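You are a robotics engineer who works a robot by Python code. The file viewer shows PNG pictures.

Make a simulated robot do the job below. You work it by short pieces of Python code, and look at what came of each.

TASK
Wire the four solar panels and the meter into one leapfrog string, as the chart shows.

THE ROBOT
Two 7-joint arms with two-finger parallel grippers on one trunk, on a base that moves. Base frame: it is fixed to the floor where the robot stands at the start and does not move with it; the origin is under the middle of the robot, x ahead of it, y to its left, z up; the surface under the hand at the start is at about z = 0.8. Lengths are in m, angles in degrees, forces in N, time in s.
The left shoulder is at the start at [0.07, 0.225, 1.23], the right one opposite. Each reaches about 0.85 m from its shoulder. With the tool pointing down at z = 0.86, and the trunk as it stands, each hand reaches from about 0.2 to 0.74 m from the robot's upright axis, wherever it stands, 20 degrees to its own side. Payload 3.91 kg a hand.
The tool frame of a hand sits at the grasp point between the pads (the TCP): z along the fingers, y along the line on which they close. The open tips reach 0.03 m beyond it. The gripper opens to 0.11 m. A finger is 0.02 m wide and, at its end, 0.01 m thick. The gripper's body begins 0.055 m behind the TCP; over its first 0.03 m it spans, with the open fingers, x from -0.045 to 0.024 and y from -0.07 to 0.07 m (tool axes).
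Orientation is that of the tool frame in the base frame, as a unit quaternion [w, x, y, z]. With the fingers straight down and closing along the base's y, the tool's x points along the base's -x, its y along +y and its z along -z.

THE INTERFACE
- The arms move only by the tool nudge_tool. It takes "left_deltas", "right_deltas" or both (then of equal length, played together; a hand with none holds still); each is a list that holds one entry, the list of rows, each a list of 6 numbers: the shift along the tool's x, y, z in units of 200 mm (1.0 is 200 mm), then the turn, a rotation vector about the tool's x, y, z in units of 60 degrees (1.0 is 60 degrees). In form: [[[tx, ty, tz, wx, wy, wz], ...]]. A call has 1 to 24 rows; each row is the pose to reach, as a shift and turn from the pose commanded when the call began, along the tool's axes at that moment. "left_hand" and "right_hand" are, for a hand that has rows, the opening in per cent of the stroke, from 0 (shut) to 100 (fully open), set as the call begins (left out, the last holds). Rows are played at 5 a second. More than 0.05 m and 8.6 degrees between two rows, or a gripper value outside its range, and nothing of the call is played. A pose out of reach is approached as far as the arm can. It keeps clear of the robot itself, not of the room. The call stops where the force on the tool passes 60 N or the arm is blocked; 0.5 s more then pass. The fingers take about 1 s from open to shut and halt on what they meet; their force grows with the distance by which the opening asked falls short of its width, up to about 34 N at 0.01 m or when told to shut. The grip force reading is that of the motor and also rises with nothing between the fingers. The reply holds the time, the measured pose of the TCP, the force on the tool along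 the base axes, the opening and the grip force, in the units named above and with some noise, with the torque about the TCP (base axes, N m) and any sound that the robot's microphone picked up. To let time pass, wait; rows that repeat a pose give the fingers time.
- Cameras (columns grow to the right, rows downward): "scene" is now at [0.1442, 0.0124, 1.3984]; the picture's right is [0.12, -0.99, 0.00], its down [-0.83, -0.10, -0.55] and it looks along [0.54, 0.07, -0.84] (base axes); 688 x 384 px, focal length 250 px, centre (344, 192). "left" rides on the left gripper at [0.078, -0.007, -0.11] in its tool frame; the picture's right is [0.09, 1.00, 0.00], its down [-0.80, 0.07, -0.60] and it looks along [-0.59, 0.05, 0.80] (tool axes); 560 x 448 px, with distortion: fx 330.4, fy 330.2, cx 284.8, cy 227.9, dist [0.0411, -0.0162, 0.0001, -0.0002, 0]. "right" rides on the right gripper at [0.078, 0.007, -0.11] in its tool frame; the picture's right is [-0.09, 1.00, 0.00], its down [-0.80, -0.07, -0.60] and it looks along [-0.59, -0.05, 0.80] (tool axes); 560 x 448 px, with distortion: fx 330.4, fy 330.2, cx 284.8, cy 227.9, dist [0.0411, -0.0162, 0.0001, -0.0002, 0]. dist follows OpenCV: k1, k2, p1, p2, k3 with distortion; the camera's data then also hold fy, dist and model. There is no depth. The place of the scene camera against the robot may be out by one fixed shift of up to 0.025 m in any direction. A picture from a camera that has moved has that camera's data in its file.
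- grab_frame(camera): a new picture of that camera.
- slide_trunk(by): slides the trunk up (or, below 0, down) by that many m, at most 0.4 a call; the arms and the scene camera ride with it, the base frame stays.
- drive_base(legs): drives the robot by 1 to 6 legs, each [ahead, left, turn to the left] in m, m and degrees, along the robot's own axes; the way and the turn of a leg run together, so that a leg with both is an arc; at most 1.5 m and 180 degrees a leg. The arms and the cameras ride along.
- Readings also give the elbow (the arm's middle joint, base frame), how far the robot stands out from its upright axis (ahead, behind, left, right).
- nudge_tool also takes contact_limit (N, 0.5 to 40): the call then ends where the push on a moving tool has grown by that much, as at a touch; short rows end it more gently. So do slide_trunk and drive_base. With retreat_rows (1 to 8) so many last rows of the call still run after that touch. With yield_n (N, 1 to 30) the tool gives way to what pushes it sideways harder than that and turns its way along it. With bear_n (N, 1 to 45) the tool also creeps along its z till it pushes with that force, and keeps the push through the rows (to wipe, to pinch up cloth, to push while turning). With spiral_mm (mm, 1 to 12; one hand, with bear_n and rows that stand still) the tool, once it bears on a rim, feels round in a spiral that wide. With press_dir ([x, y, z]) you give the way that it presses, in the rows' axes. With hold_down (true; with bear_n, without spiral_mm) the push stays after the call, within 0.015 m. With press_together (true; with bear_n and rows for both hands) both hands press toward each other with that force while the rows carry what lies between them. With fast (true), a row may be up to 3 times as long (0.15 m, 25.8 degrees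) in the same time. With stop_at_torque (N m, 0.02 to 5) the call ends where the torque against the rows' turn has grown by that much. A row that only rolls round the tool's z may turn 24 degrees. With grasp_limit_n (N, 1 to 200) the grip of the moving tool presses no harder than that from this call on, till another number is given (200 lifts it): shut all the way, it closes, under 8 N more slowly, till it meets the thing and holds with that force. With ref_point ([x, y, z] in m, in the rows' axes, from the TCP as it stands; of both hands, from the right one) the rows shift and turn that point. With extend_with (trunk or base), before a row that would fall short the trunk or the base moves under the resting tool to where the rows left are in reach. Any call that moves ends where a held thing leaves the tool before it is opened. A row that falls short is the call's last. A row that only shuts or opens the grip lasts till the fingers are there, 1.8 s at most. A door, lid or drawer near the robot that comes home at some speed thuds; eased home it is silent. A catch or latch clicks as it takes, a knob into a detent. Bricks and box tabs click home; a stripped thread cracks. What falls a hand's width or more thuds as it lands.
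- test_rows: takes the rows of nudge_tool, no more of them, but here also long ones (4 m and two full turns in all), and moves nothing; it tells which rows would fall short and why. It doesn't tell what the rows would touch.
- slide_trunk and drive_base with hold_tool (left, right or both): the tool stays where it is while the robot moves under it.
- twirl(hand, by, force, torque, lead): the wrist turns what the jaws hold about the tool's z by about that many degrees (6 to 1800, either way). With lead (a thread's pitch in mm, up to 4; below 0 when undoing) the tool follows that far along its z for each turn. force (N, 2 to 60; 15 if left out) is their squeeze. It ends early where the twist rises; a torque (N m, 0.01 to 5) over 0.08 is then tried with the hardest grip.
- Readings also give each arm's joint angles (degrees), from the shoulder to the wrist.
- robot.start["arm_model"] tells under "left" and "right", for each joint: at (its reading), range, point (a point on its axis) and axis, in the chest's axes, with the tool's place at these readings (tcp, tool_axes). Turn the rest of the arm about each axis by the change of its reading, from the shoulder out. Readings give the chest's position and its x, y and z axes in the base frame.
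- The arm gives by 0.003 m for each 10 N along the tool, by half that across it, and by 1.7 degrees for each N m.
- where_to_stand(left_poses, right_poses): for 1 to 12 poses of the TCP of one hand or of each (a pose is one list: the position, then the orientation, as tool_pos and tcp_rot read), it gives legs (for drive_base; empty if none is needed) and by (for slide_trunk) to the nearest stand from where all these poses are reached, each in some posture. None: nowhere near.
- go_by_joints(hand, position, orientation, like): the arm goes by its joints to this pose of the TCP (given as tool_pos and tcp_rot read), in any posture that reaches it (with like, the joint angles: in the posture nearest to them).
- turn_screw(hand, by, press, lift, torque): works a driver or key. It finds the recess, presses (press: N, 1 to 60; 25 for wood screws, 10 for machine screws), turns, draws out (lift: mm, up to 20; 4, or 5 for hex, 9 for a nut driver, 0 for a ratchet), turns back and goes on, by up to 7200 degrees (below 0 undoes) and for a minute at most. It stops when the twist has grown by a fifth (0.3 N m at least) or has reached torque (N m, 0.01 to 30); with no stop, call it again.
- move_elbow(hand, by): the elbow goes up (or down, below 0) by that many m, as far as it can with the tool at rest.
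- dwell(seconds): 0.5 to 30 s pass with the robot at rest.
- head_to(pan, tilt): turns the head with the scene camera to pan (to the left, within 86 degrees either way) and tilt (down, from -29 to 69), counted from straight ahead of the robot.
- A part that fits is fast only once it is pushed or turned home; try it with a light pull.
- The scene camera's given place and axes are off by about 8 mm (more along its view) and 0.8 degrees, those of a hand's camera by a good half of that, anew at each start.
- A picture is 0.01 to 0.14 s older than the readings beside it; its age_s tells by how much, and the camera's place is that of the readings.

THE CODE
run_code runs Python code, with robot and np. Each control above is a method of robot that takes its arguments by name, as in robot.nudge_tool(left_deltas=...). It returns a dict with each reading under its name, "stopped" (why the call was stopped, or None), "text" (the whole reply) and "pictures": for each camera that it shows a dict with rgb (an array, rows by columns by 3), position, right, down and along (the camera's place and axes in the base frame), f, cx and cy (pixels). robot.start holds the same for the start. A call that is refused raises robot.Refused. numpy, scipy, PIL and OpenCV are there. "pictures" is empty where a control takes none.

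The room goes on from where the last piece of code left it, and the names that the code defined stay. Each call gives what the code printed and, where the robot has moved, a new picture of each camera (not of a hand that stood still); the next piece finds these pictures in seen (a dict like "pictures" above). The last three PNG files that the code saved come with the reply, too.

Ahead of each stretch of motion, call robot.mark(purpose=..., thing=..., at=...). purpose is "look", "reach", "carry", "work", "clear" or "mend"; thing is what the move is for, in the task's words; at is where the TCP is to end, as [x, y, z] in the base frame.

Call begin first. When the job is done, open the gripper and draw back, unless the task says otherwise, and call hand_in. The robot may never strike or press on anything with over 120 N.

Request:
begin()

```text
The code runs in /workdir/runs/start0.
t: 0.0
left_tool_pos: [0.4504, 0.3219, 1.1635]
left_tcp_rot: [-0.001, 0.0, 1.0, 0.0]
left_contact_force: [-0.2, -0.6, 0.2]
left_torque: [0.0, 0.0, -0.02]
left_finger_gap: 0.1099
left_gripper_force: 0.1
left_joint angles: [-20.1, 137.8, 30.1, 103.8, -78.2, 42.7, 129.9]
left_elbow: [0.1675, 0.42, 1.439]
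right_tool_pos: [0.3684, -0.0712, 1.0796]
right_tcp_rot: [-0.001, 0.0, 1.0, 0.001]
right_contact_force: [-0.3, -0.1, -0.1]
right_torque: [-0.01, 0.0, 0.01]
right_finger_gap: 0.1101
right_gripper_force: 0.0
right_joint angles: [142.5, 23.5, -121.0, 124.3, -57.0, 35.1, -172.0]
right_elbow: [0.2497, -0.33, 1.4447]
trunk travel left (down, up): [-0.725, 0.215]
robot x, y, heading: [-0.0026, -0.002, 0.2]
stands out: [0.504, 0.265, 0.501, 0.4]
chest position: [0.0047, 0.001, 1.2296]
chest axes: [[1.0, 0.0, -0.0035], [0.0, 1.0, -0.0009], [0.0035, 0.0009, 1.0]]
head pan, tilt: [7.1, 56.5]
at 0 s; pictures: scene, right, left
```

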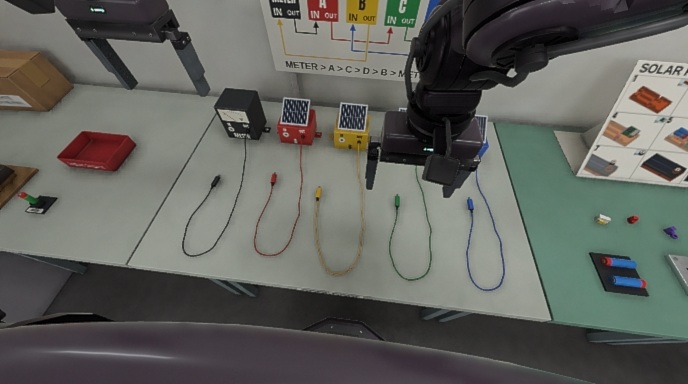

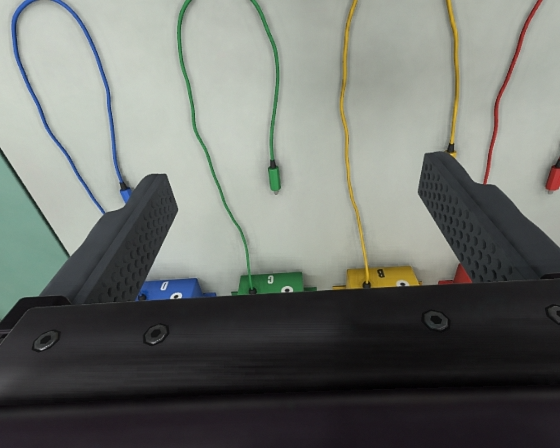

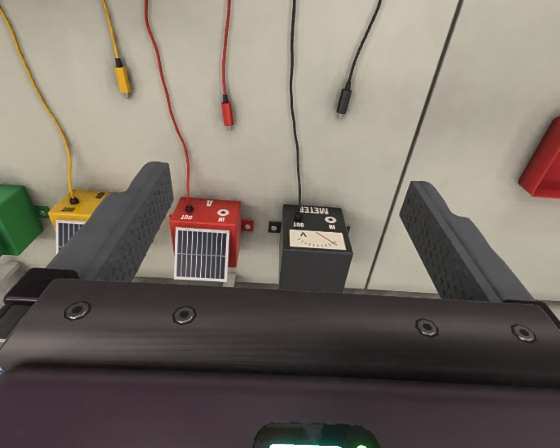

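```python
from PIL import Image
import numpy as np, cv2
print(robot.start.keys())
P=robot.start['pictures']
for k,v in P.items():
    print(k,{a:(b if a!='rgb' else b.shape) for a,b in v.items()})
def save(p,name,box=None,s=3):
    im=Image.fromarray(p['rgb'] if isinstance(p,dict) else p)
    if box: im=im.crop(box)
    im=im.resize((int(im.width*s),int(im.height*s)),Image.LANCZOS); im.save(name)
save(P['scene'],'a.png',(200,0,520,200),4)
save(P['left'],'b.png',(0,40,400,300),3.5)
save(P['right'],'c.png',(100,120,560,320),3)
print(robot.start['arm_model'])
```

```text
dict_keys(['stopped', 'text', 't', 'left_tool_pos', 'left_tcp_rot', 'left_contact_force', 'left_torque', 'left_finger_gap', 'left_gripper_force', 'left_joint angles', 'left_elbow', 'right_tool_pos', 'right_tcp_rot', 'right_contact_force', 'right_torque', 'right_finger_gap', 'right_gripper_force', 'right_joint angles', 'right_elbow', 'trunk travel left (down, up)', 'robot x, y, heading', 'stands out', 'chest position', 'chest axes', 'head pan, tilt', 'pictures', 'arm_model'])
scene {'position': array([0.1442, 0.0124, 1.3984]), 'right': array([ 1.234e-01, -9.924e-01,  5.000e-04]), 'down': array([-0.8297, -0.1034, -0.5486]), 'along': array([ 0.5445,  0.0673, -0.8361]), 'f': 249.6, 'cx': 344.0, 'cy': 192.0, 'age_s': 0.023, 'rgb': (384, 688, 3)}
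right {'position': array([ 0.2918, -0.0639,  1.189 ]), 'right': array([ 8.770e-02,  9.961e-01, -3.000e-04]), 'down': array([ 0.8018, -0.0704,  0.5934]), 'along': array([ 0.591 , -0.0523, -0.8049]), 'f': 330.4, 'cx': 284.8, 'cy': 227.9, 'fy': 330.2, 'dist': array([ 0.0411, -0.0162,  0.0001, -0.0002,  0.    ]), 'model': 'radial', 'age_s': 0.049, 'rgb': (448, 560, 3)}
left {'position': array([0.3735, 0.3132, 1.2748]), 'right': array([-8.840e-02,  9.961e-01, -2.000e-04]), 'down': array([0.8022, 0.0713, 0.5928]), 'along': array([ 0.5905,  0.0522, -0.8053]), 'f': 330.4, 'cx': 284.8, 'cy': 227.9, 'fy': 330.2, 'dist': array([ 0.0411, -0.0162,  0.0001, -0.0002,  0.    ]), 'model': 'radial', 'age_s': 0.049, 'rgb': (448, 560, 3)}
{'left': {'at': [-20.15, 137.82, 30.09, 103.81, -78.16, 42.74, 129.91], 'range': [[-66.0, 170.0], [-23.0, 147.0], [-147.0, 147.0], [2.0, 144.0], [-84.0, 84.0], [-115.0, 115.0], [-172.0, 172.0]], 'point': [[0.0657, 0.1538, 0.0006], [0.0657, 0.2238, 0.0006], [0.0885, 0.2842, 0.0634], [0.1601, 0.4177, 0.2102], [0.4092, 0.2804, 0.1822], [0.4421, 0.3195, 0.1274], [0.4425, 0.3196, 0.0724]], 'axis': [[0.0, -1.0, -0.0009], [0.94, 0.0003, -0.3411], [-0.2528, -0.6708, -0.6972], [0.2731, 0.6419, -0.7165], [-0.4671, -0.5627, -0.6821], [-0.767, 0.6416, -0.004], [-0.006, -0.001, 1.0]], 'slides': [False, False, False, False, False, False, False], 'tcp': [0.4433, 0.3197, -0.0626], 'tool_axes': [[-1.0, 0.0001, -0.006], [0.0001, 1.0, 0.001], [0.006, 0.001, -1.0]]}, 'right': {'at': [142.5, 23.52, -121.0, 124.31, -57.0, 35.1, -172.02], 'range': [[-66.0, 170.0], [-23.0, 147.0], [-147.0, 147.0], [2.0, 144.0], [-84.0, 84.0], [-115.0, 115.0], [-172.0, 172.0]], 'point': [[0.0657, -0.1562, 0.0003], [0.0657, -0.2262, 0.0002], [0.1157, -0.2621, 0.0658], [0.2448, -0.3304, 0.2181], [0.3169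, -0.0788, 0.1034], [0.36, -0.0728, 0.0423], [0.3603, -0.0727, -0.0127]], 'axis': [[0.0, -1.0, -0.0009], [0.7955, 0.0006, -0.606], [0.5557, -0.3997, 0.729], [-0.5573, 0.4716, 0.6834], [0.8068, 0.1129, 0.58], [-0.1388, 0.9903, 0.0003], [0.006, 0.0011, -1.0]], 'slides': [False, False, False, False, False, False, False], 'tcp': [0.3611, -0.0726, -0.1477], 'tool_axes': [[-1.0, 0.0, -0.006], [0.0, 1.0, 0.0011], [0.006, 0.0011, -1.0]]}}
at 0 s; pictures: a.png, b.png, c.png
```

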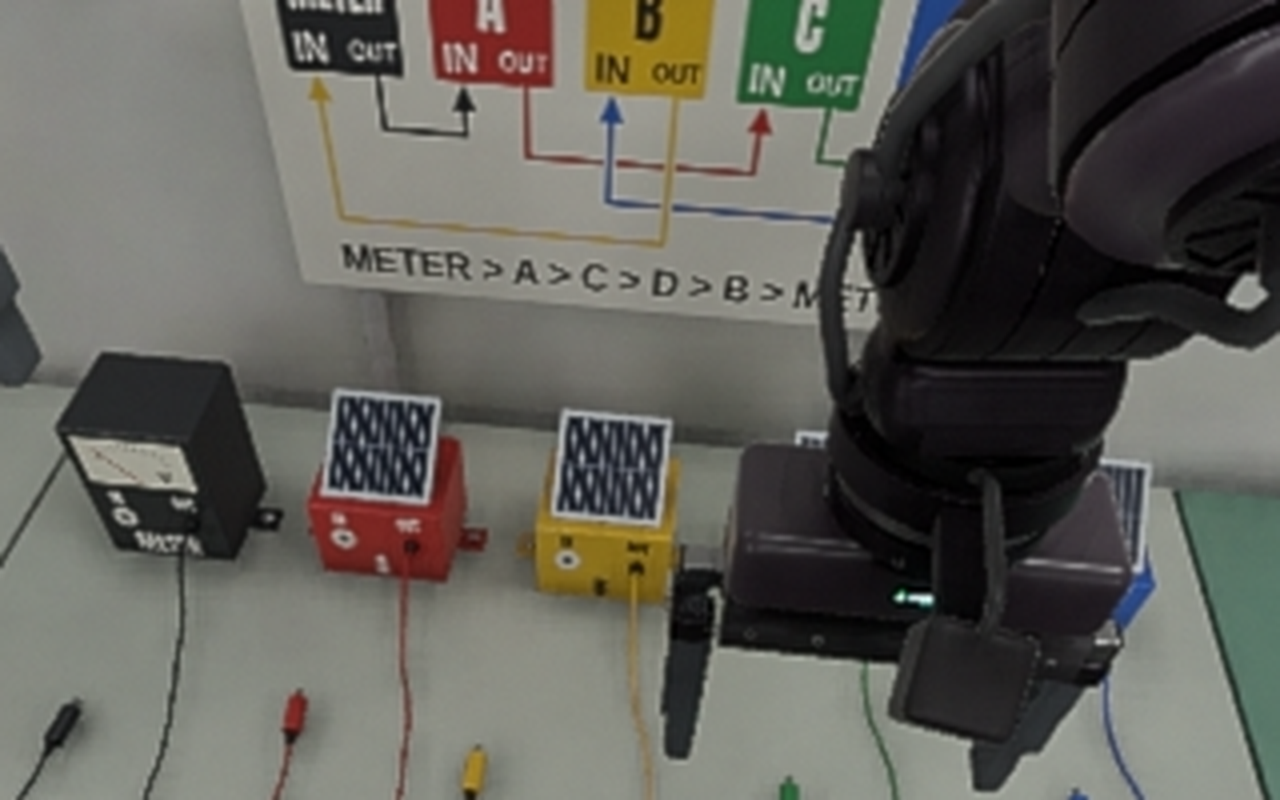

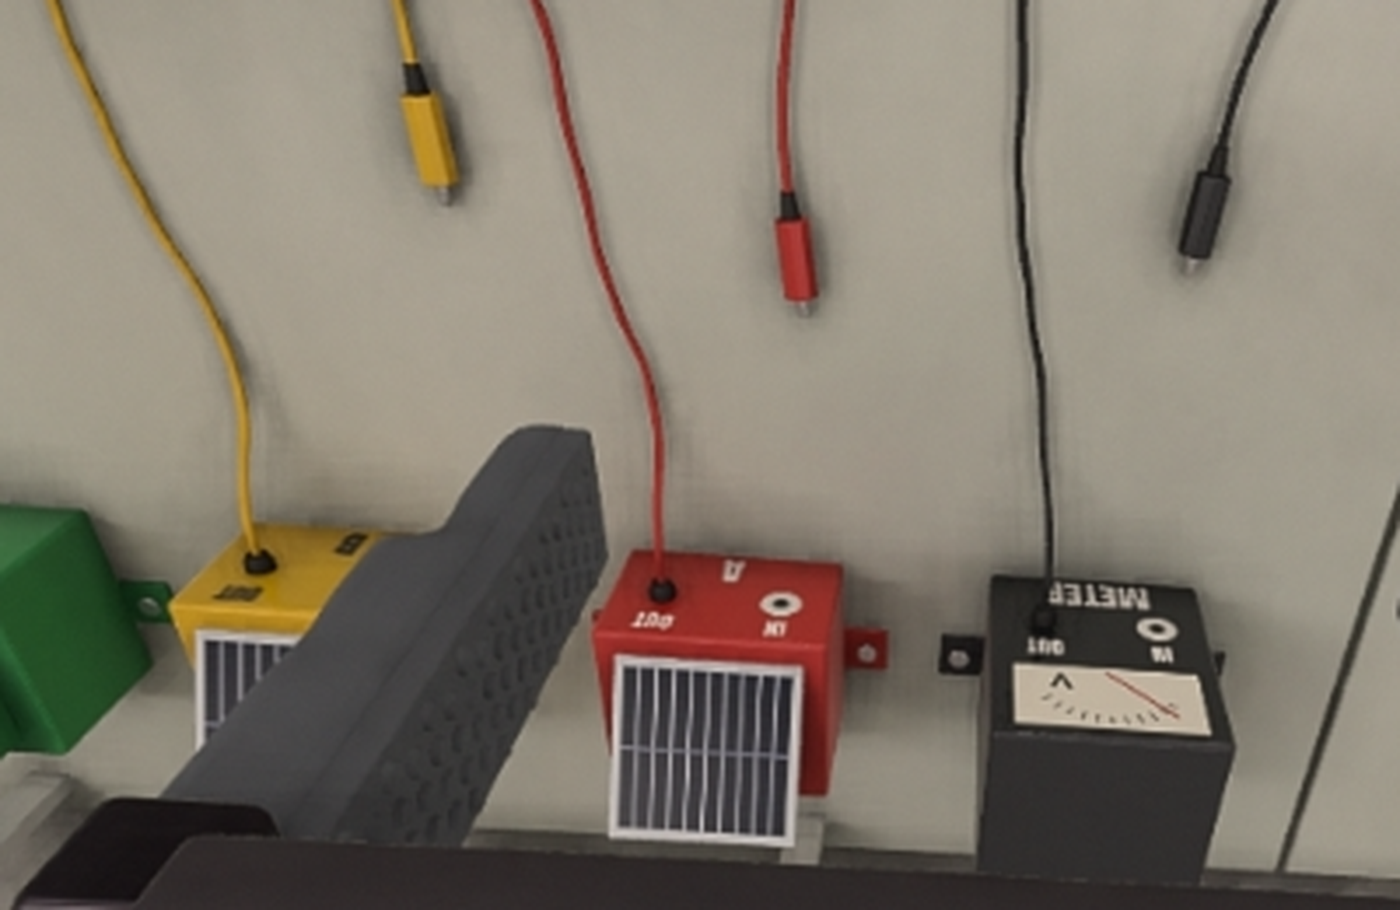

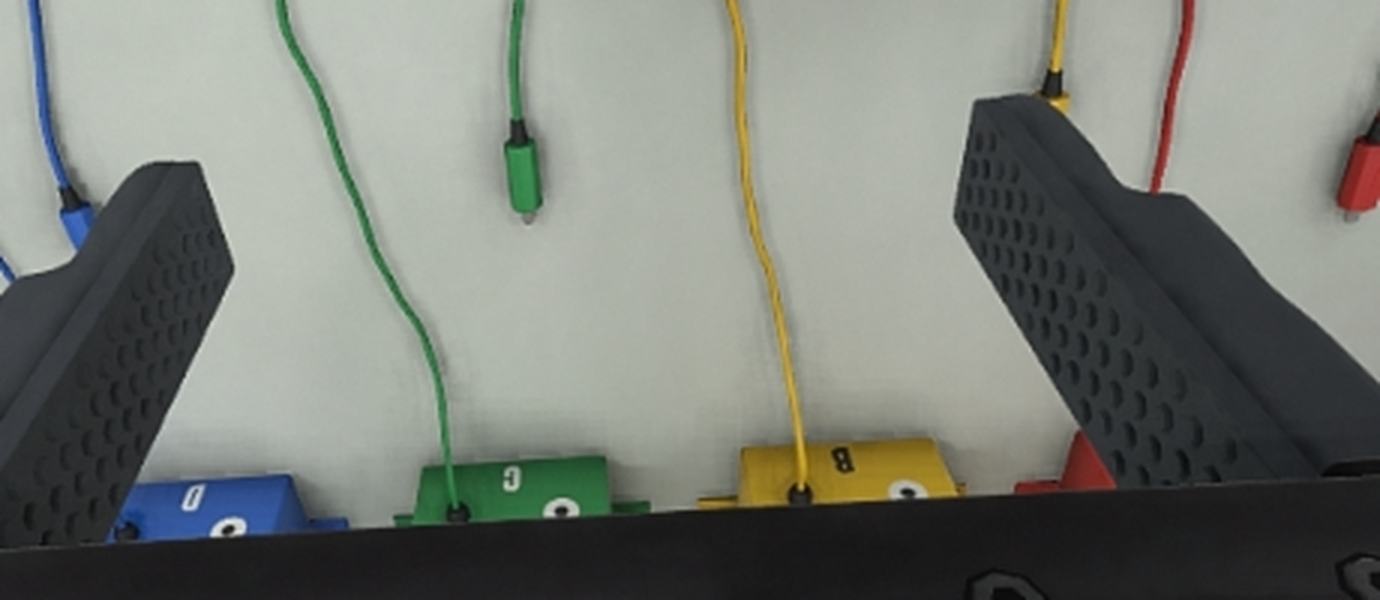

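```python
robot.mark(purpose="look", thing="the chart", at=list(robot.start['right_tool_pos']))
r=robot.head_to(pan=7.0, tilt=38)
print(r['text'])
S1=r['pictures'].get('scene') or robot.grab_frame(camera='scene')['pictures']['scene']
save(S1,'a.png',(200,0,560,260),4)
```

```text
t: 1.2
left_tool_pos: [0.4505, 0.3217, 1.1635]
left_tcp_rot: [-0.001, 0.0, 1.0, 0.0]
left_contact_force: [-0.3, -0.5, 0.0]
left_torque: [0.02, 0.03, 0.02]
left_finger_gap: 0.1099
left_gripper_force: 0.0
left_joint angles: [-20.2, 137.9, 30.1, 103.7, -78.2, 42.8, 129.9]
left_elbow: [0.1675, 0.42, 1.439]
right_tool_pos: [0.3683, -0.0715, 1.0797]
right_tcp_rot: [-0.001, 0.0, 1.0, 0.0]
right_contact_force: [0.0, 1.2, 0.1]
right_torque: [-0.04, 0.02, 0.01]
right_finger_gap: 0.1101
right_gripper_force: 0.0
right_joint angles: [142.5, 23.5, -121.0, 124.3, -57.1, 35.2, -172.1]
right_elbow: [0.2497, -0.33, 1.4447]
trunk travel left (down, up): [-0.725, 0.215]
robot x, y, heading: [-0.0026, -0.002, 0.2]
stands out: [0.504, 0.265, 0.501, 0.4]
chest position: [0.0047, 0.001, 1.2296]
chest axes: [[1.0, 0.0, -0.0035], [0.0, 1.0, -0.0009], [0.0035, 0.0009, 1.0]]
head pan, tilt: [7.1, 38.1]
at 1 s; pictures: scene, a.png
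```

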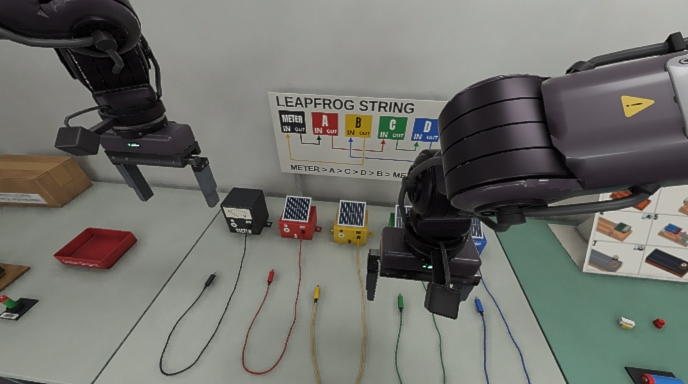

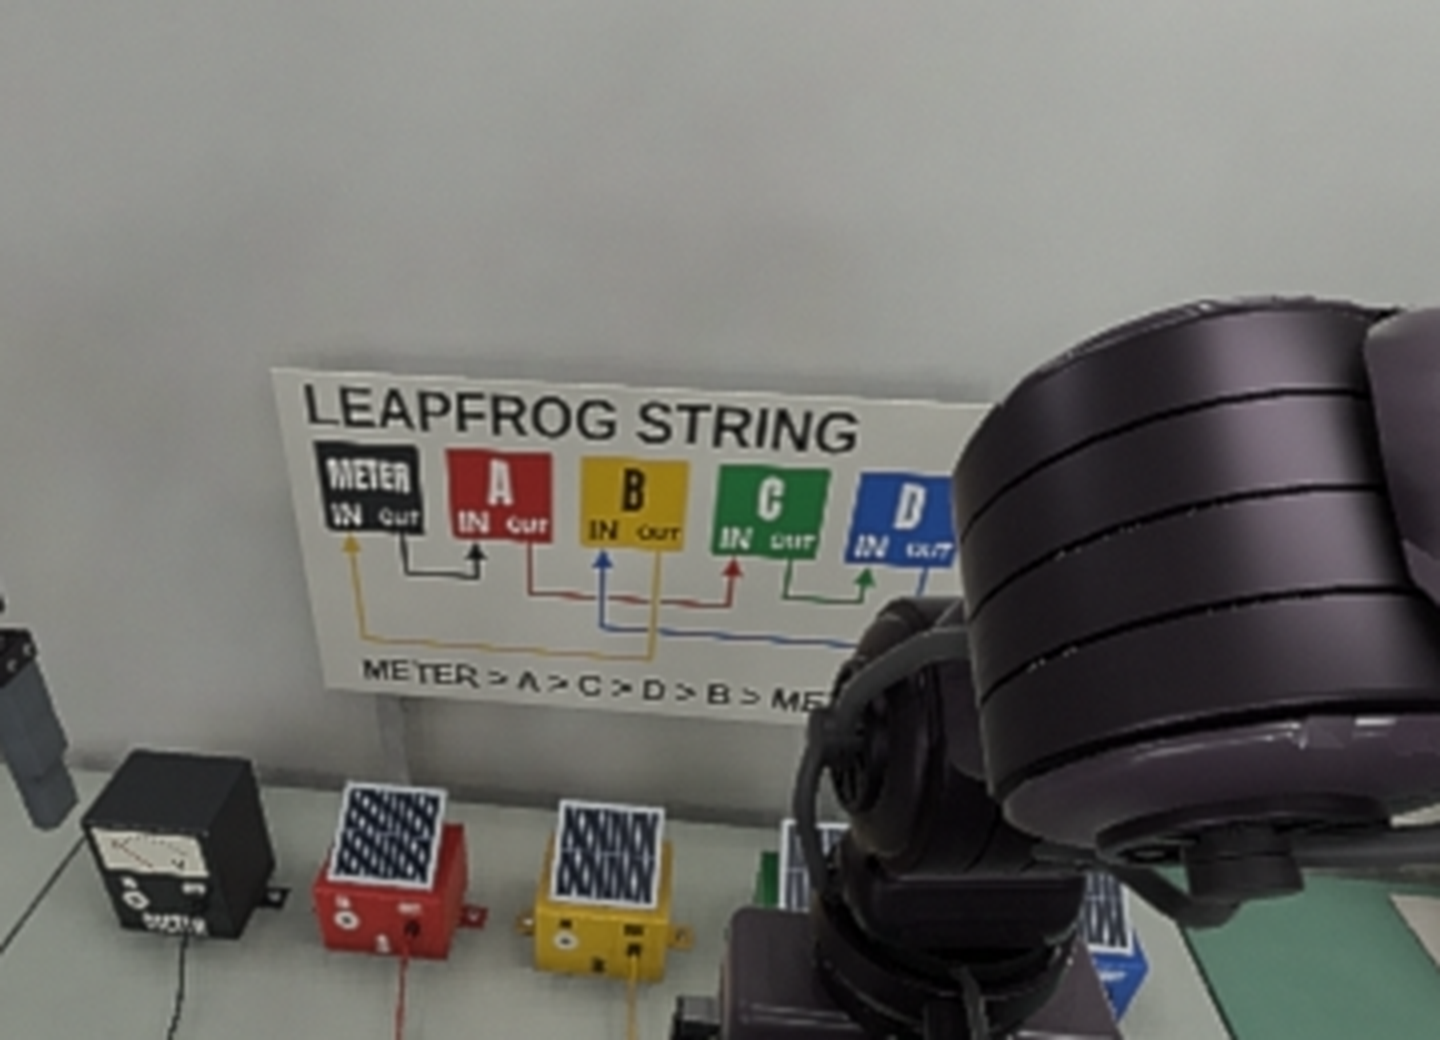

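```python
from scipy.spatial.transform import Rotation as Rot
from PIL import ImageDraw
def grab(cam,n=4):
    ps=[robot.grab_frame(camera=cam)['pictures'][cam] for _ in range(n)]
    p=dict(ps[-1]); p['rgb']=np.mean([q['rgb'].astype(float) for q in ps],0).round().astype(np.uint8)
    for k in ('position','right','down','along'): p[k]=np.mean([q[k] for q in ps],0)
    return p
def K(p): return np.array([[p['f'],0,p['cx']],[0,p.get('fy',p['f']),p['cy']],[0,0,1.]])
def Rc(p):
    M=np.array([p['right'],p['down'],p['along']]).T
    u,s,vt=np.linalg.svd(M); return u@vt
def ray(p,uv):
    d=np.array(p.get('dist',np.zeros(5)),float)
    xy=cv2.undistortPoints(np.array([[uv]],float),K(p),d)[0,0]
    v=Rc(p)@np.array([xy[0],xy[1],1]); return np.array(p['position']),v/np.linalg.norm(v)
def onz(p,uv,z):
    o,v=ray(p,uv); return o+v*(z-o[2])/v[2]
def proj(p,X):
    X=np.atleast_2d(np.array(X,float)); c=(X-p['position'])@Rc(p)
    uv,_=cv2.projectPoints(c,np.zeros(3),np.zeros(3),K(p),np.array(p.get('dist',np.zeros(5)),float))
    return uv[:,0].squeeze()
def tri(obs):
    A=np.zeros((3,3));b=np.zeros(3);rs=[]
    for p,uv in obs:
        o,v=ray(p,uv);M=np.eye(3)-np.outer(v,v);A+=M;b+=M@o;rs.append((o,M))
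    X=np.linalg.solve(A,b); return X,[round(float(np.linalg.norm(M@(X-o))),4) for o,M in rs]
def crop(p,box,s=8,step=10,pts=None):
    im=Image.fromarray(p['rgb']).crop(box); im=im.resize((im.width*s,im.height*s),Image.BICUBIC)
    d=ImageDraw.Draw(im)
    for x in range((box[0]//step+1)*step,box[2],step):
        X=(x-box[0]+.5)*s; d.line([(X,0),(X,8)],fill=(255,0,255)); d.text((X+2,8),str(x),fill=(255,0,255))
    for y in range((box[1]//step+1)*step,box[3],step):
        Y=(y-box[1]+.5)*s; d.line([(0,Y),(8,Y)],fill=(255,0,255)); d.text((10,Y-4),str(y),fill=(255,0,255))
    if pts is not None:
        for u,v in np.atleast_2d(pts):
            X=(u-box[0]+.5)*s;Y=(v-box[1]+.5)*s
            d.line([(X-4,Y),(X+4,Y)],fill=(0,255,255)); d.line([(X,Y-4),(X,Y+4)],fill=(0,255,255))
    return im
S0=P['scene']; S1=grab('scene',6); L0=grab('left',6); R0=grab('right',6)
crop(L0,(40,40,370,300),4,20).save('a.png')
crop(R0,(100,130,560,320),3,20).save('b.png')
crop(S1,(195,180,375,320),8).save('c.png')
print({k:S1[k] for k in ('position','right','down','along')})
```

```text
{'position': array([0.1683, 0.0155, 1.4315]), 'right': array([ 1.234e-01, -9.924e-01,  5.000e-04]), 'down': array([-0.615 , -0.0768, -0.7848]), 'along': array([ 0.7788,  0.0965, -0.6197])}
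at 1 s; pictures: a.png, b.png, c.png
```

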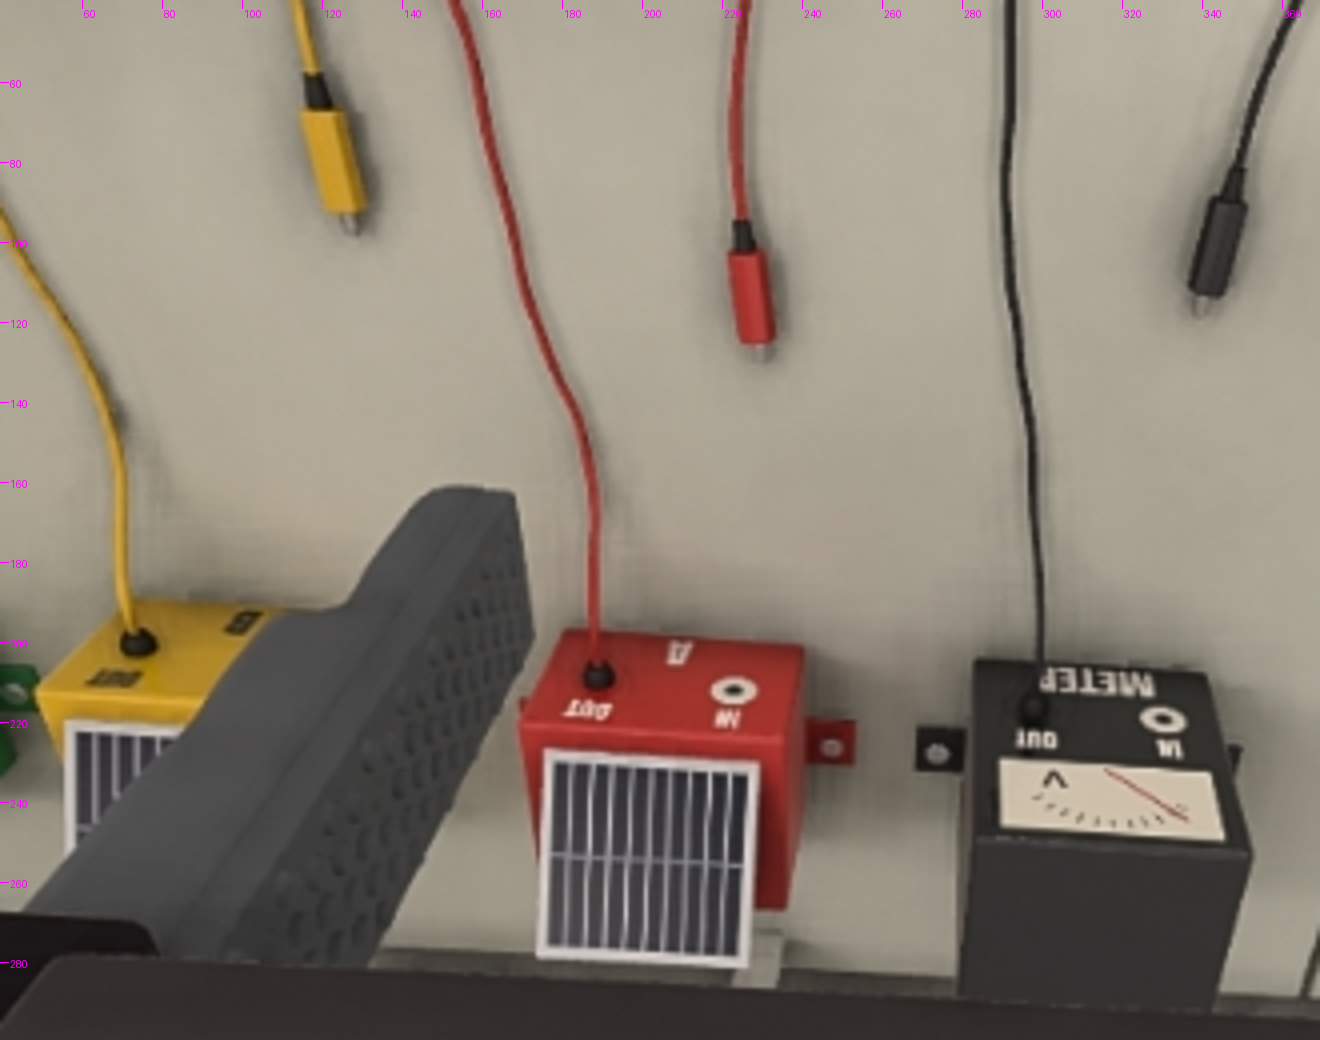

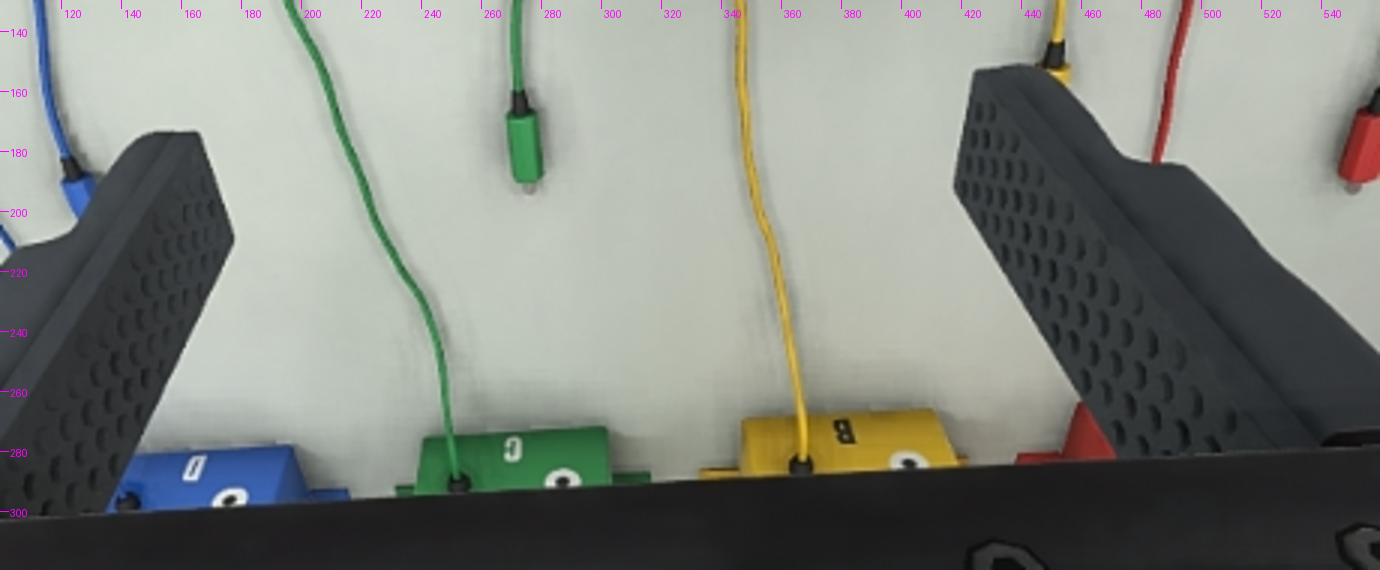

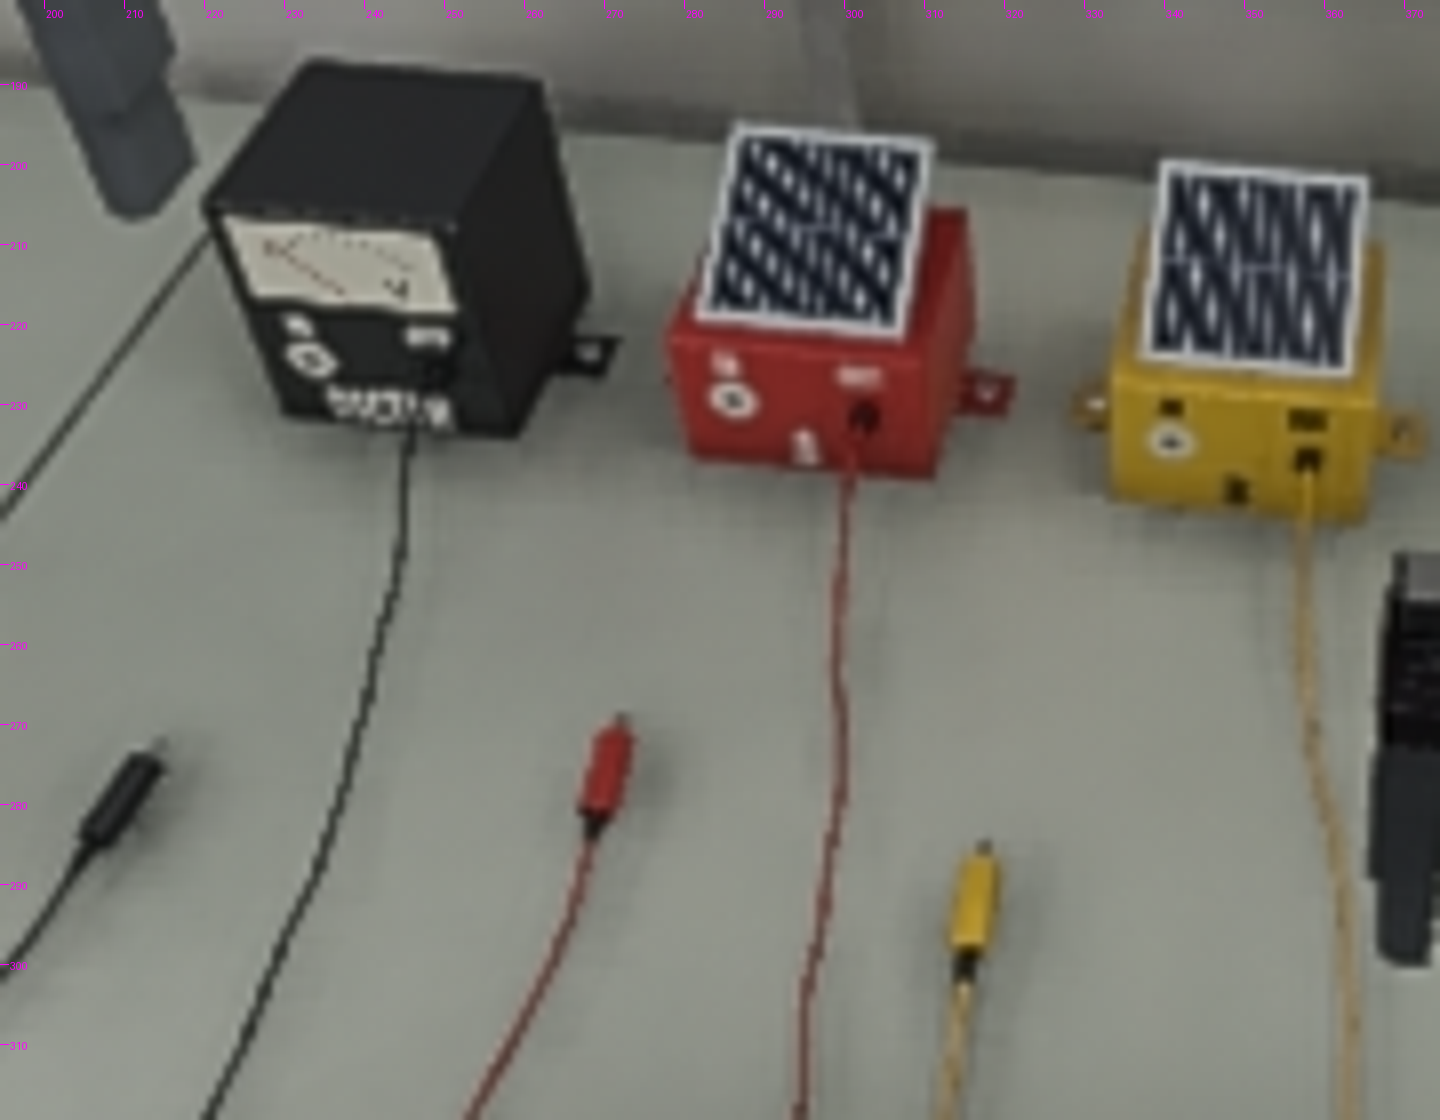

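```python
def cv(box0,s): return lambda X,Y:(box0[0]+X/s-.5,box0[1]+Y/s-.5)
l=cv((40,40),4); rr=cv((100,130),3); sc=cv((195,180),8)
T={'redtip':[(L0,l(762,358)),(R0,rr(1353,190)),(S1,sc(622,717))],
'yboot':[(L0,l(314,73)),(R0,rr(1056,42)),(S1,sc(964,980))],
'ygrom':[(L0,l(138,643)),(R0,rr(801,466)),(S1,sc(1308,459))],
'Blet':[(L0,l(243,622)),(R0,rr(844,431)),(S1,sc(1236,491))],
'Bcorner_r':[(L0,l(127,600)),(R0,rr(742,419)),(S1,sc(1365,522))],
'Asock':[(L0,l(734,691)),(S1,sc(734,400))],
'Msock':[(L0,l(1163,719)),(S1,sc(311,359))],
'Bsock':[(R0,rr(909,465)),(S1,sc(1171,441))],
'Abr':[(L0,l(565,630)),(S1,sc(934,477))],
'Abl':[(L0,l(804,647)),(S1,sc(692,459))],
'Atr':[(L0,l(521,730)),(S1,sc(921,350))],
'Atl':[(L0,l(783,740)),(S1,sc(668,336))],
'Mbr':[(L0,l(975,660)),(S1,sc(517,436))],
'Mbl':[(L0,l(1205,674)),(S1,sc(284,418))],
'Mtr':[(L0,l(977,842)),(S1,sc(456,228))],
'Mtl':[(L0,l(1250,852)),(S1,sc(205,208))],
'Apan_fr':[(L0,l(545,748)),(S1,sc(902,336))],
'Apan_fl':[(L0,l(760,762)),(S1,sc(697,321))],
'Apan_br':[(L0,l(537,957)),(S1,sc(935,140))],
'blacktip':[(L0,l(1201,313)),(S1,sc(161,742))],
}
for k,o in T.items():
    X,e=tri(o); print(k,X.round(4),e, tri(o[:2])[0].round(4) if len(o)>2 else '', tri(o[:2])[1] if len(o)>2 else '')
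```

```text
redtip [0.542  0.2548 0.8285] [0.0036, 0.0108, 0.0137] [0.5403 0.2516 0.8191] [0.0027, 0.0027]
yboot [0.4666 0.1197 0.8254] [0.0016, 0.0112, 0.0121] [0.4641 0.1156 0.8163] [0.0038, 0.0038]
ygrom [0.6627 0.0286 0.8547] [0.0041, 0.0112, 0.0148] [0.6612 0.0235 0.8461] [0.0028, 0.0028]
Blet [0.6647 0.0552 0.831 ] [0.0038, 0.0115, 0.0148] [0.6636 0.05   0.822 ] [0.0032, 0.0032]
Bcorner_r [0.6661 0.0056 0.818 ] [0.0031, 0.0124, 0.0149] [6.651e-01 2.000e-04 8.085e-01] [0.0041, 0.0041]
Asock [0.644  0.247  0.8891] [0.0062, 0.0062]  
Msock [0.6253 0.3941 0.9124] [0.0053, 0.0053]  
Bsock [0.7397 0.1009 0.7813] [0.0071, 0.0071]  
Abr [0.6504 0.1774 0.8486] [0.0069, 0.0069]  
Abl [0.6436 0.268  0.8557] [0.0055, 0.0055]  
Atr [0.6538 0.1778 0.911 ] [0.0081, 0.0081]  
Atl [0.6439 0.2673 0.9181] [0.0073, 0.0073]  
Mbr [0.636  0.3313 0.8681] [0.0057, 0.0057]  
Mbl [0.6245 0.4127 0.8814] [0.0042, 0.0042]  
Mtr [0.6411 0.3332 0.9662] [0.0063, 0.0063]  
Mtl [0.6256 0.4124 0.9806] [0.0064, 0.0064]  
Apan_fr [0.6593 0.1858 0.9123] [0.0076, 0.0076]  
Apan_fl [0.6539 0.2597 0.9172] [0.0068, 0.0068]  
Apan_br [0.7265 0.1855 0.9473] [0.0088, 0.0088]  
blacktip [0.4974 0.3895 0.8754] [0.0007, 0.0007]
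at 1 s; pictures: none, as the robot has not moved
```

```python
zt=0.808
for n,a in dict(Abr=(565,630),Abl=(804,647),Mbr=(975,660),Mbl=(1205,674),Bbr=(127,600)).items(): print(n,onz(L0,l(*a),zt).round(4))
for n,a in dict(Bbr=(742,419),Bbl=(933,409),Cbr=(423,437),Cbl=(607,427),Dbl=(293,445),Abr=(1078,404)).items(): print(n,onz(R0,rr(*a),zt).round(4))
def onx(p,uv,x):
    o,v=ray(p,uv); return o+v*(x-o[0])/v[0]
for n,a in dict(As=(734,691),Ms=(1163,719),Atr=(521,730),Atl=(783,740),Mtr=(977,842),Mtl=(1250,852)).items(): print(n,onx(L0,l(*a),0.665).round(4))
for n,a in dict(Bs=(909,465),Cs=(563,482),Ds=(230,500)).items(): print(n,onx(R0,rr(*a),0.665).round(4))
for n,a in dict(k_tip=(1201,313),k_bf=(1207,294),k_bb=(1228,200),k_boot=(1236,168),r_tip=(762,360),r_bf=(758,342),r_bb=(745,252),r_boot=(742,221),y_tip=(353,235),y_bf=(346,211),y_bb=(321,111),y_boot=(314,73)).items(): print(n,onz(L0,l(*a),zt+.007).round(4))
for n,a in dict(g_tip=(530,193),g_bf=(528,181),g_bb=(521,114),g_boot=(518,91),b_bb=(76,180),b_boot=(68,158)).items(): print(n,onz(R0,rr(*a),zt+.007).round(4))
crop(S0,(170,160,520,300),4,20).save('a.png')
crop(L0,(200,75,370,140),8).save('b.png')
crop(R0,(245,150,305,205),16).save('c.png')
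```

```text
Abr [0.6681 0.168  0.808 ]
Abl [0.6675 0.2651 0.808 ]
Mbr [0.6674 0.336  0.808 ]
Mbl [0.6658 0.4327 0.808 ]
Bbr [ 0.67   -0.0031  0.808 ]
Bbr [0.66  0.001 0.808]
Bbl [0.6611 0.0989 0.808 ]
Cbr [ 0.6586 -0.168   0.808 ]
Cbl [ 0.6598 -0.0699  0.808 ]
Dbl [ 0.6582 -0.2381  0.808 ]
Abr [0.6635 0.1717 0.808 ]
As [0.665  0.2424 0.8476]
Ms [0.665  0.4107 0.845 ]
Atr [0.665  0.1714 0.8828]
Atl [0.665  0.2648 0.8774]
Mtr [0.665  0.3371 0.9282]
Mtl [0.665  0.4325 0.9234]
Bs [0.665  0.0776 0.8422]
Cs [ 0.665  -0.0938  0.8402]
Ds [ 0.665  -0.266   0.8383]
k_tip [0.5154 0.4014 0.815 ]
k_bf [0.5089 0.4022 0.815 ]
k_bb [0.4784 0.4032 0.815 ]
k_boot [0.4686 0.4038 0.815 ]
r_tip [0.5454 0.2501 0.815 ]
r_bf [0.5391 0.2488 0.815 ]
r_bb [0.509  0.2449 0.815 ]
r_boot [0.4992 0.2442 0.815 ]
y_tip [0.516  0.1159 0.815 ]
y_bf [0.5085 0.1152 0.815 ]
y_bb [0.4788 0.1134 0.815 ]
y_boot [0.4681 0.1136 0.815 ]
g_tip [ 0.51   -0.0951  0.815 ]
g_bf [ 0.504  -0.0954  0.815 ]
g_bb [ 0.4723 -0.0949  0.815 ]
g_boot [ 0.462 -0.095  0.815]
b_bb [ 0.4871 -0.2882  0.815 ]
b_boot [ 0.4765 -0.2875  0.815 ]
at 1 s; pictures: a.png, b.png, c.png
```

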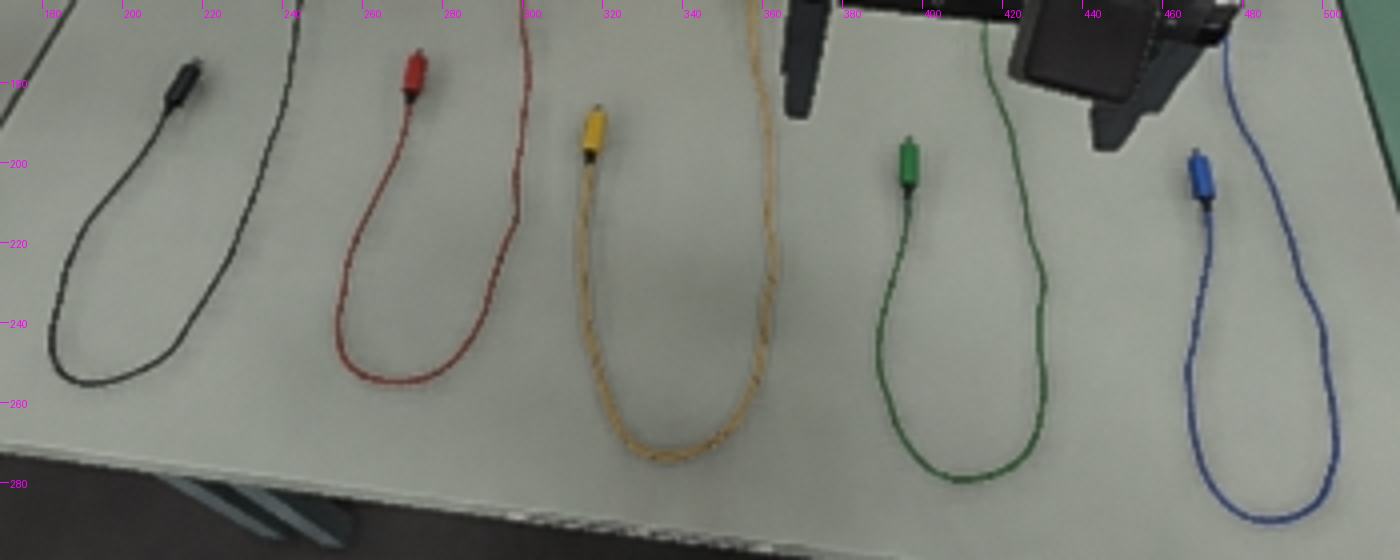

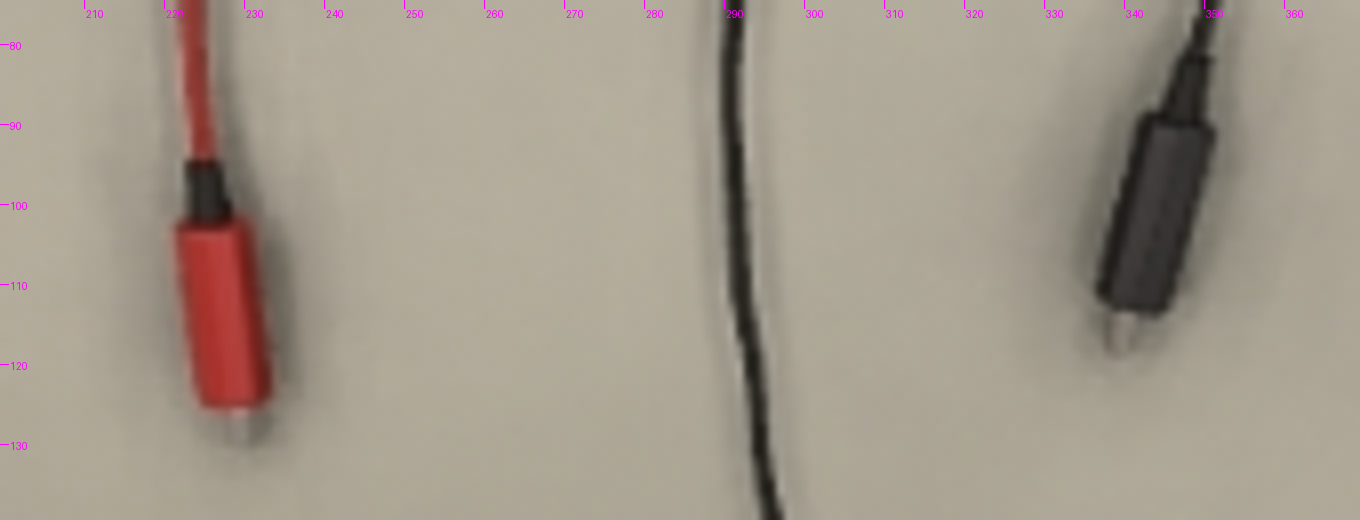

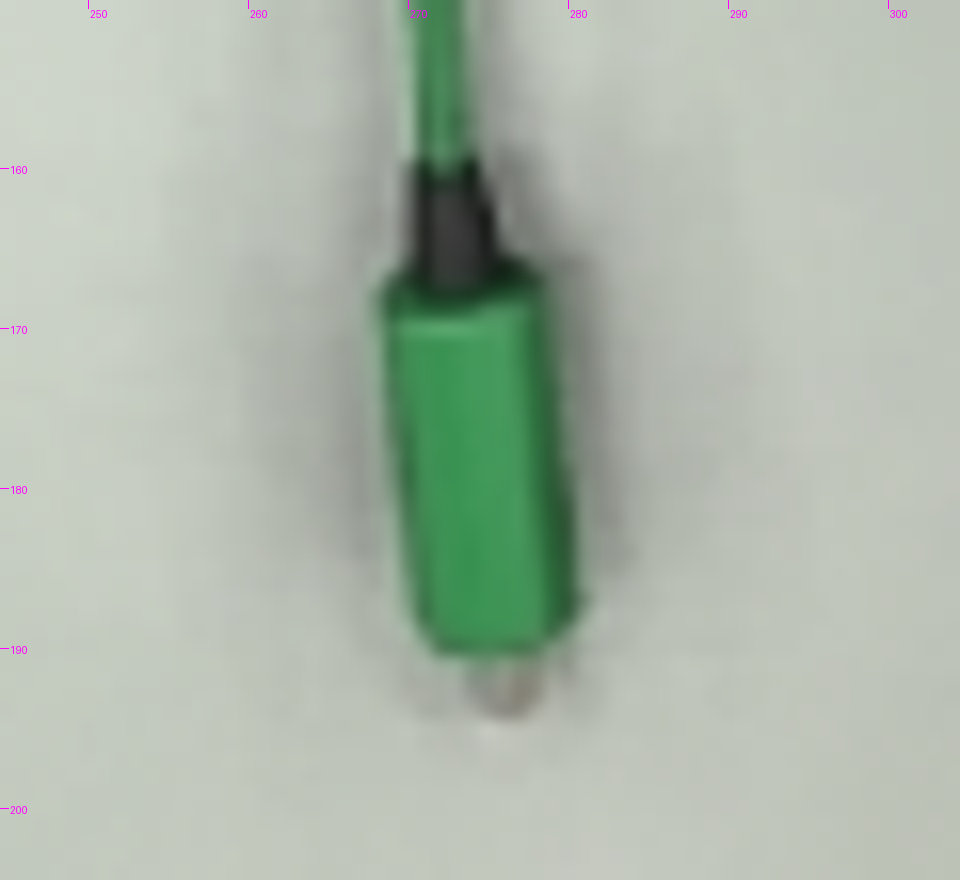

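```python
def Rq(q): return Rot.from_quat([q[1],q[2],q[3],q[0]]).as_matrix()
def qR(R):
    q=Rot.from_matrix(R).as_quat(); return [float(q[3]),float(q[0]),float(q[1]),float(q[2])]
Rdown=np.diag([-1.,1,-1])
def ori(tilt,yaw=0): return Rot.from_euler('z',yaw,degrees=True).as_matrix()@Rot.from_euler('y',-tilt,degrees=True).as_matrix()@Rdown
print(ori(18).round(3))
last=r
g=robot.grab_frame(camera='left'); print(g.keys(), g['text'])
for h,p in (('left',L0),('right',R0)):
    t=np.array(last[h+'_tool_pos']);R=Rq(last[h+'_tcp_rot'])
    print(h,R.T@(p['position']-t)); print((R.T@Rc(p)).round(4))
    pts=[t+R@np.array([x,y,z]) for y in(-.055,.055) for x in(.01,-.01) for z in (.03,0)]
    uv=proj(p,pts); print(uv.round(1))
    a=crop(p,(110,135,210,265),6,10,uv); b=crop(p,(385,135,485,265),6,10,uv)
    im=Image.new('RGB',(1200,780)); im.paste(a,(0,0)); im.paste(b,(600,0)); im.save(h+'.png')
q=qR(ori(18))
for h,pts in (('left',[(0.485,.403,.84),(.64,.242,.872),(.515,.247,.84),(.64,-.094,.872),(.485,.114,.84),(.64,.411,.872)]),('right',[(.515,.247,.84),(.64,-.094,.872),(.48,-.095,.84),(.64,-.266,.872),(.495,-.288,.84),(.64,.076,.872)])):
    for p_ in pts:
        w=robot.where_to_stand(**{h+'_poses':[list(p_)+q]}); print(h,p_,w['text'])
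```

```text
[[-0.951  0.     0.309]
 [ 0.     1.     0.   ]
 [-0.309  0.    -0.951]]
dict_keys(['stopped', 'text', 'taken', 'pictures']) taken
left [ 0.07692265 -0.0086     -0.11124638]
[[ 0.0884 -0.8016 -0.5913]
 [ 0.9961  0.0719  0.0514]
 [ 0.0013 -0.5936  0.8048]]
[[170.3 154. ]
 [148.3 186.6]
 [175.2 192.2]
 [155.8 228.6]
 [407.2 173.5]
 [429.5 208.3]
 [394.9 209. ]
 [413.4 246.8]]
right [ 0.07671885  0.0074     -0.10934678]
[[-0.0877 -0.8012 -0.5919]
 [ 0.9961 -0.0699 -0.0531]
 [ 0.0011 -0.5943  0.8042]]
[[164.3 174.3]
 [141.8 209.7]
 [176.5 210.1]
 [157.9 248.5]
 [404.  155. ]
 [427.1 188.3]
 [398.7 193.5]
 [418.9 230.7]]
left (0.485, 0.403, 0.84) legs: []
by: 0.0
left (0.64, 0.242, 0.872) legs: []
by: -0.1
left (0.515, 0.247, 0.84) legs: []
by: 0.0
left (0.64, -0.094, 0.872) legs: [[0.075, -0.075, 0.0]]
by: 0.0
left (0.485, 0.114, 0.84) legs: []
by: 0.0
left (0.64, 0.411, 0.872) legs: [[0.075, 0.0, 0.0]]
by: 0.0
right (0.515, 0.247, 0.84) legs: [[0.075, 0.15, 0.0]]
by: 0.0
right (0.64, -0.094, 0.872) legs: [[0.075, 0.0, 0.0]]
by: 0.0
right (0.48, -0.095, 0.84) legs: []
by: 0.0
right (0.64, -0.266, 0.872) legs: []
by: -0.1
right (0.495, -0.288, 0.84) legs: []
by: 0.0
right (0.64, 0.076, 0.872) legs: [[0.075, 0.075, 0.0]]
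by: 0.0
at 1 s; pictures: scene, left.png, right.png
```

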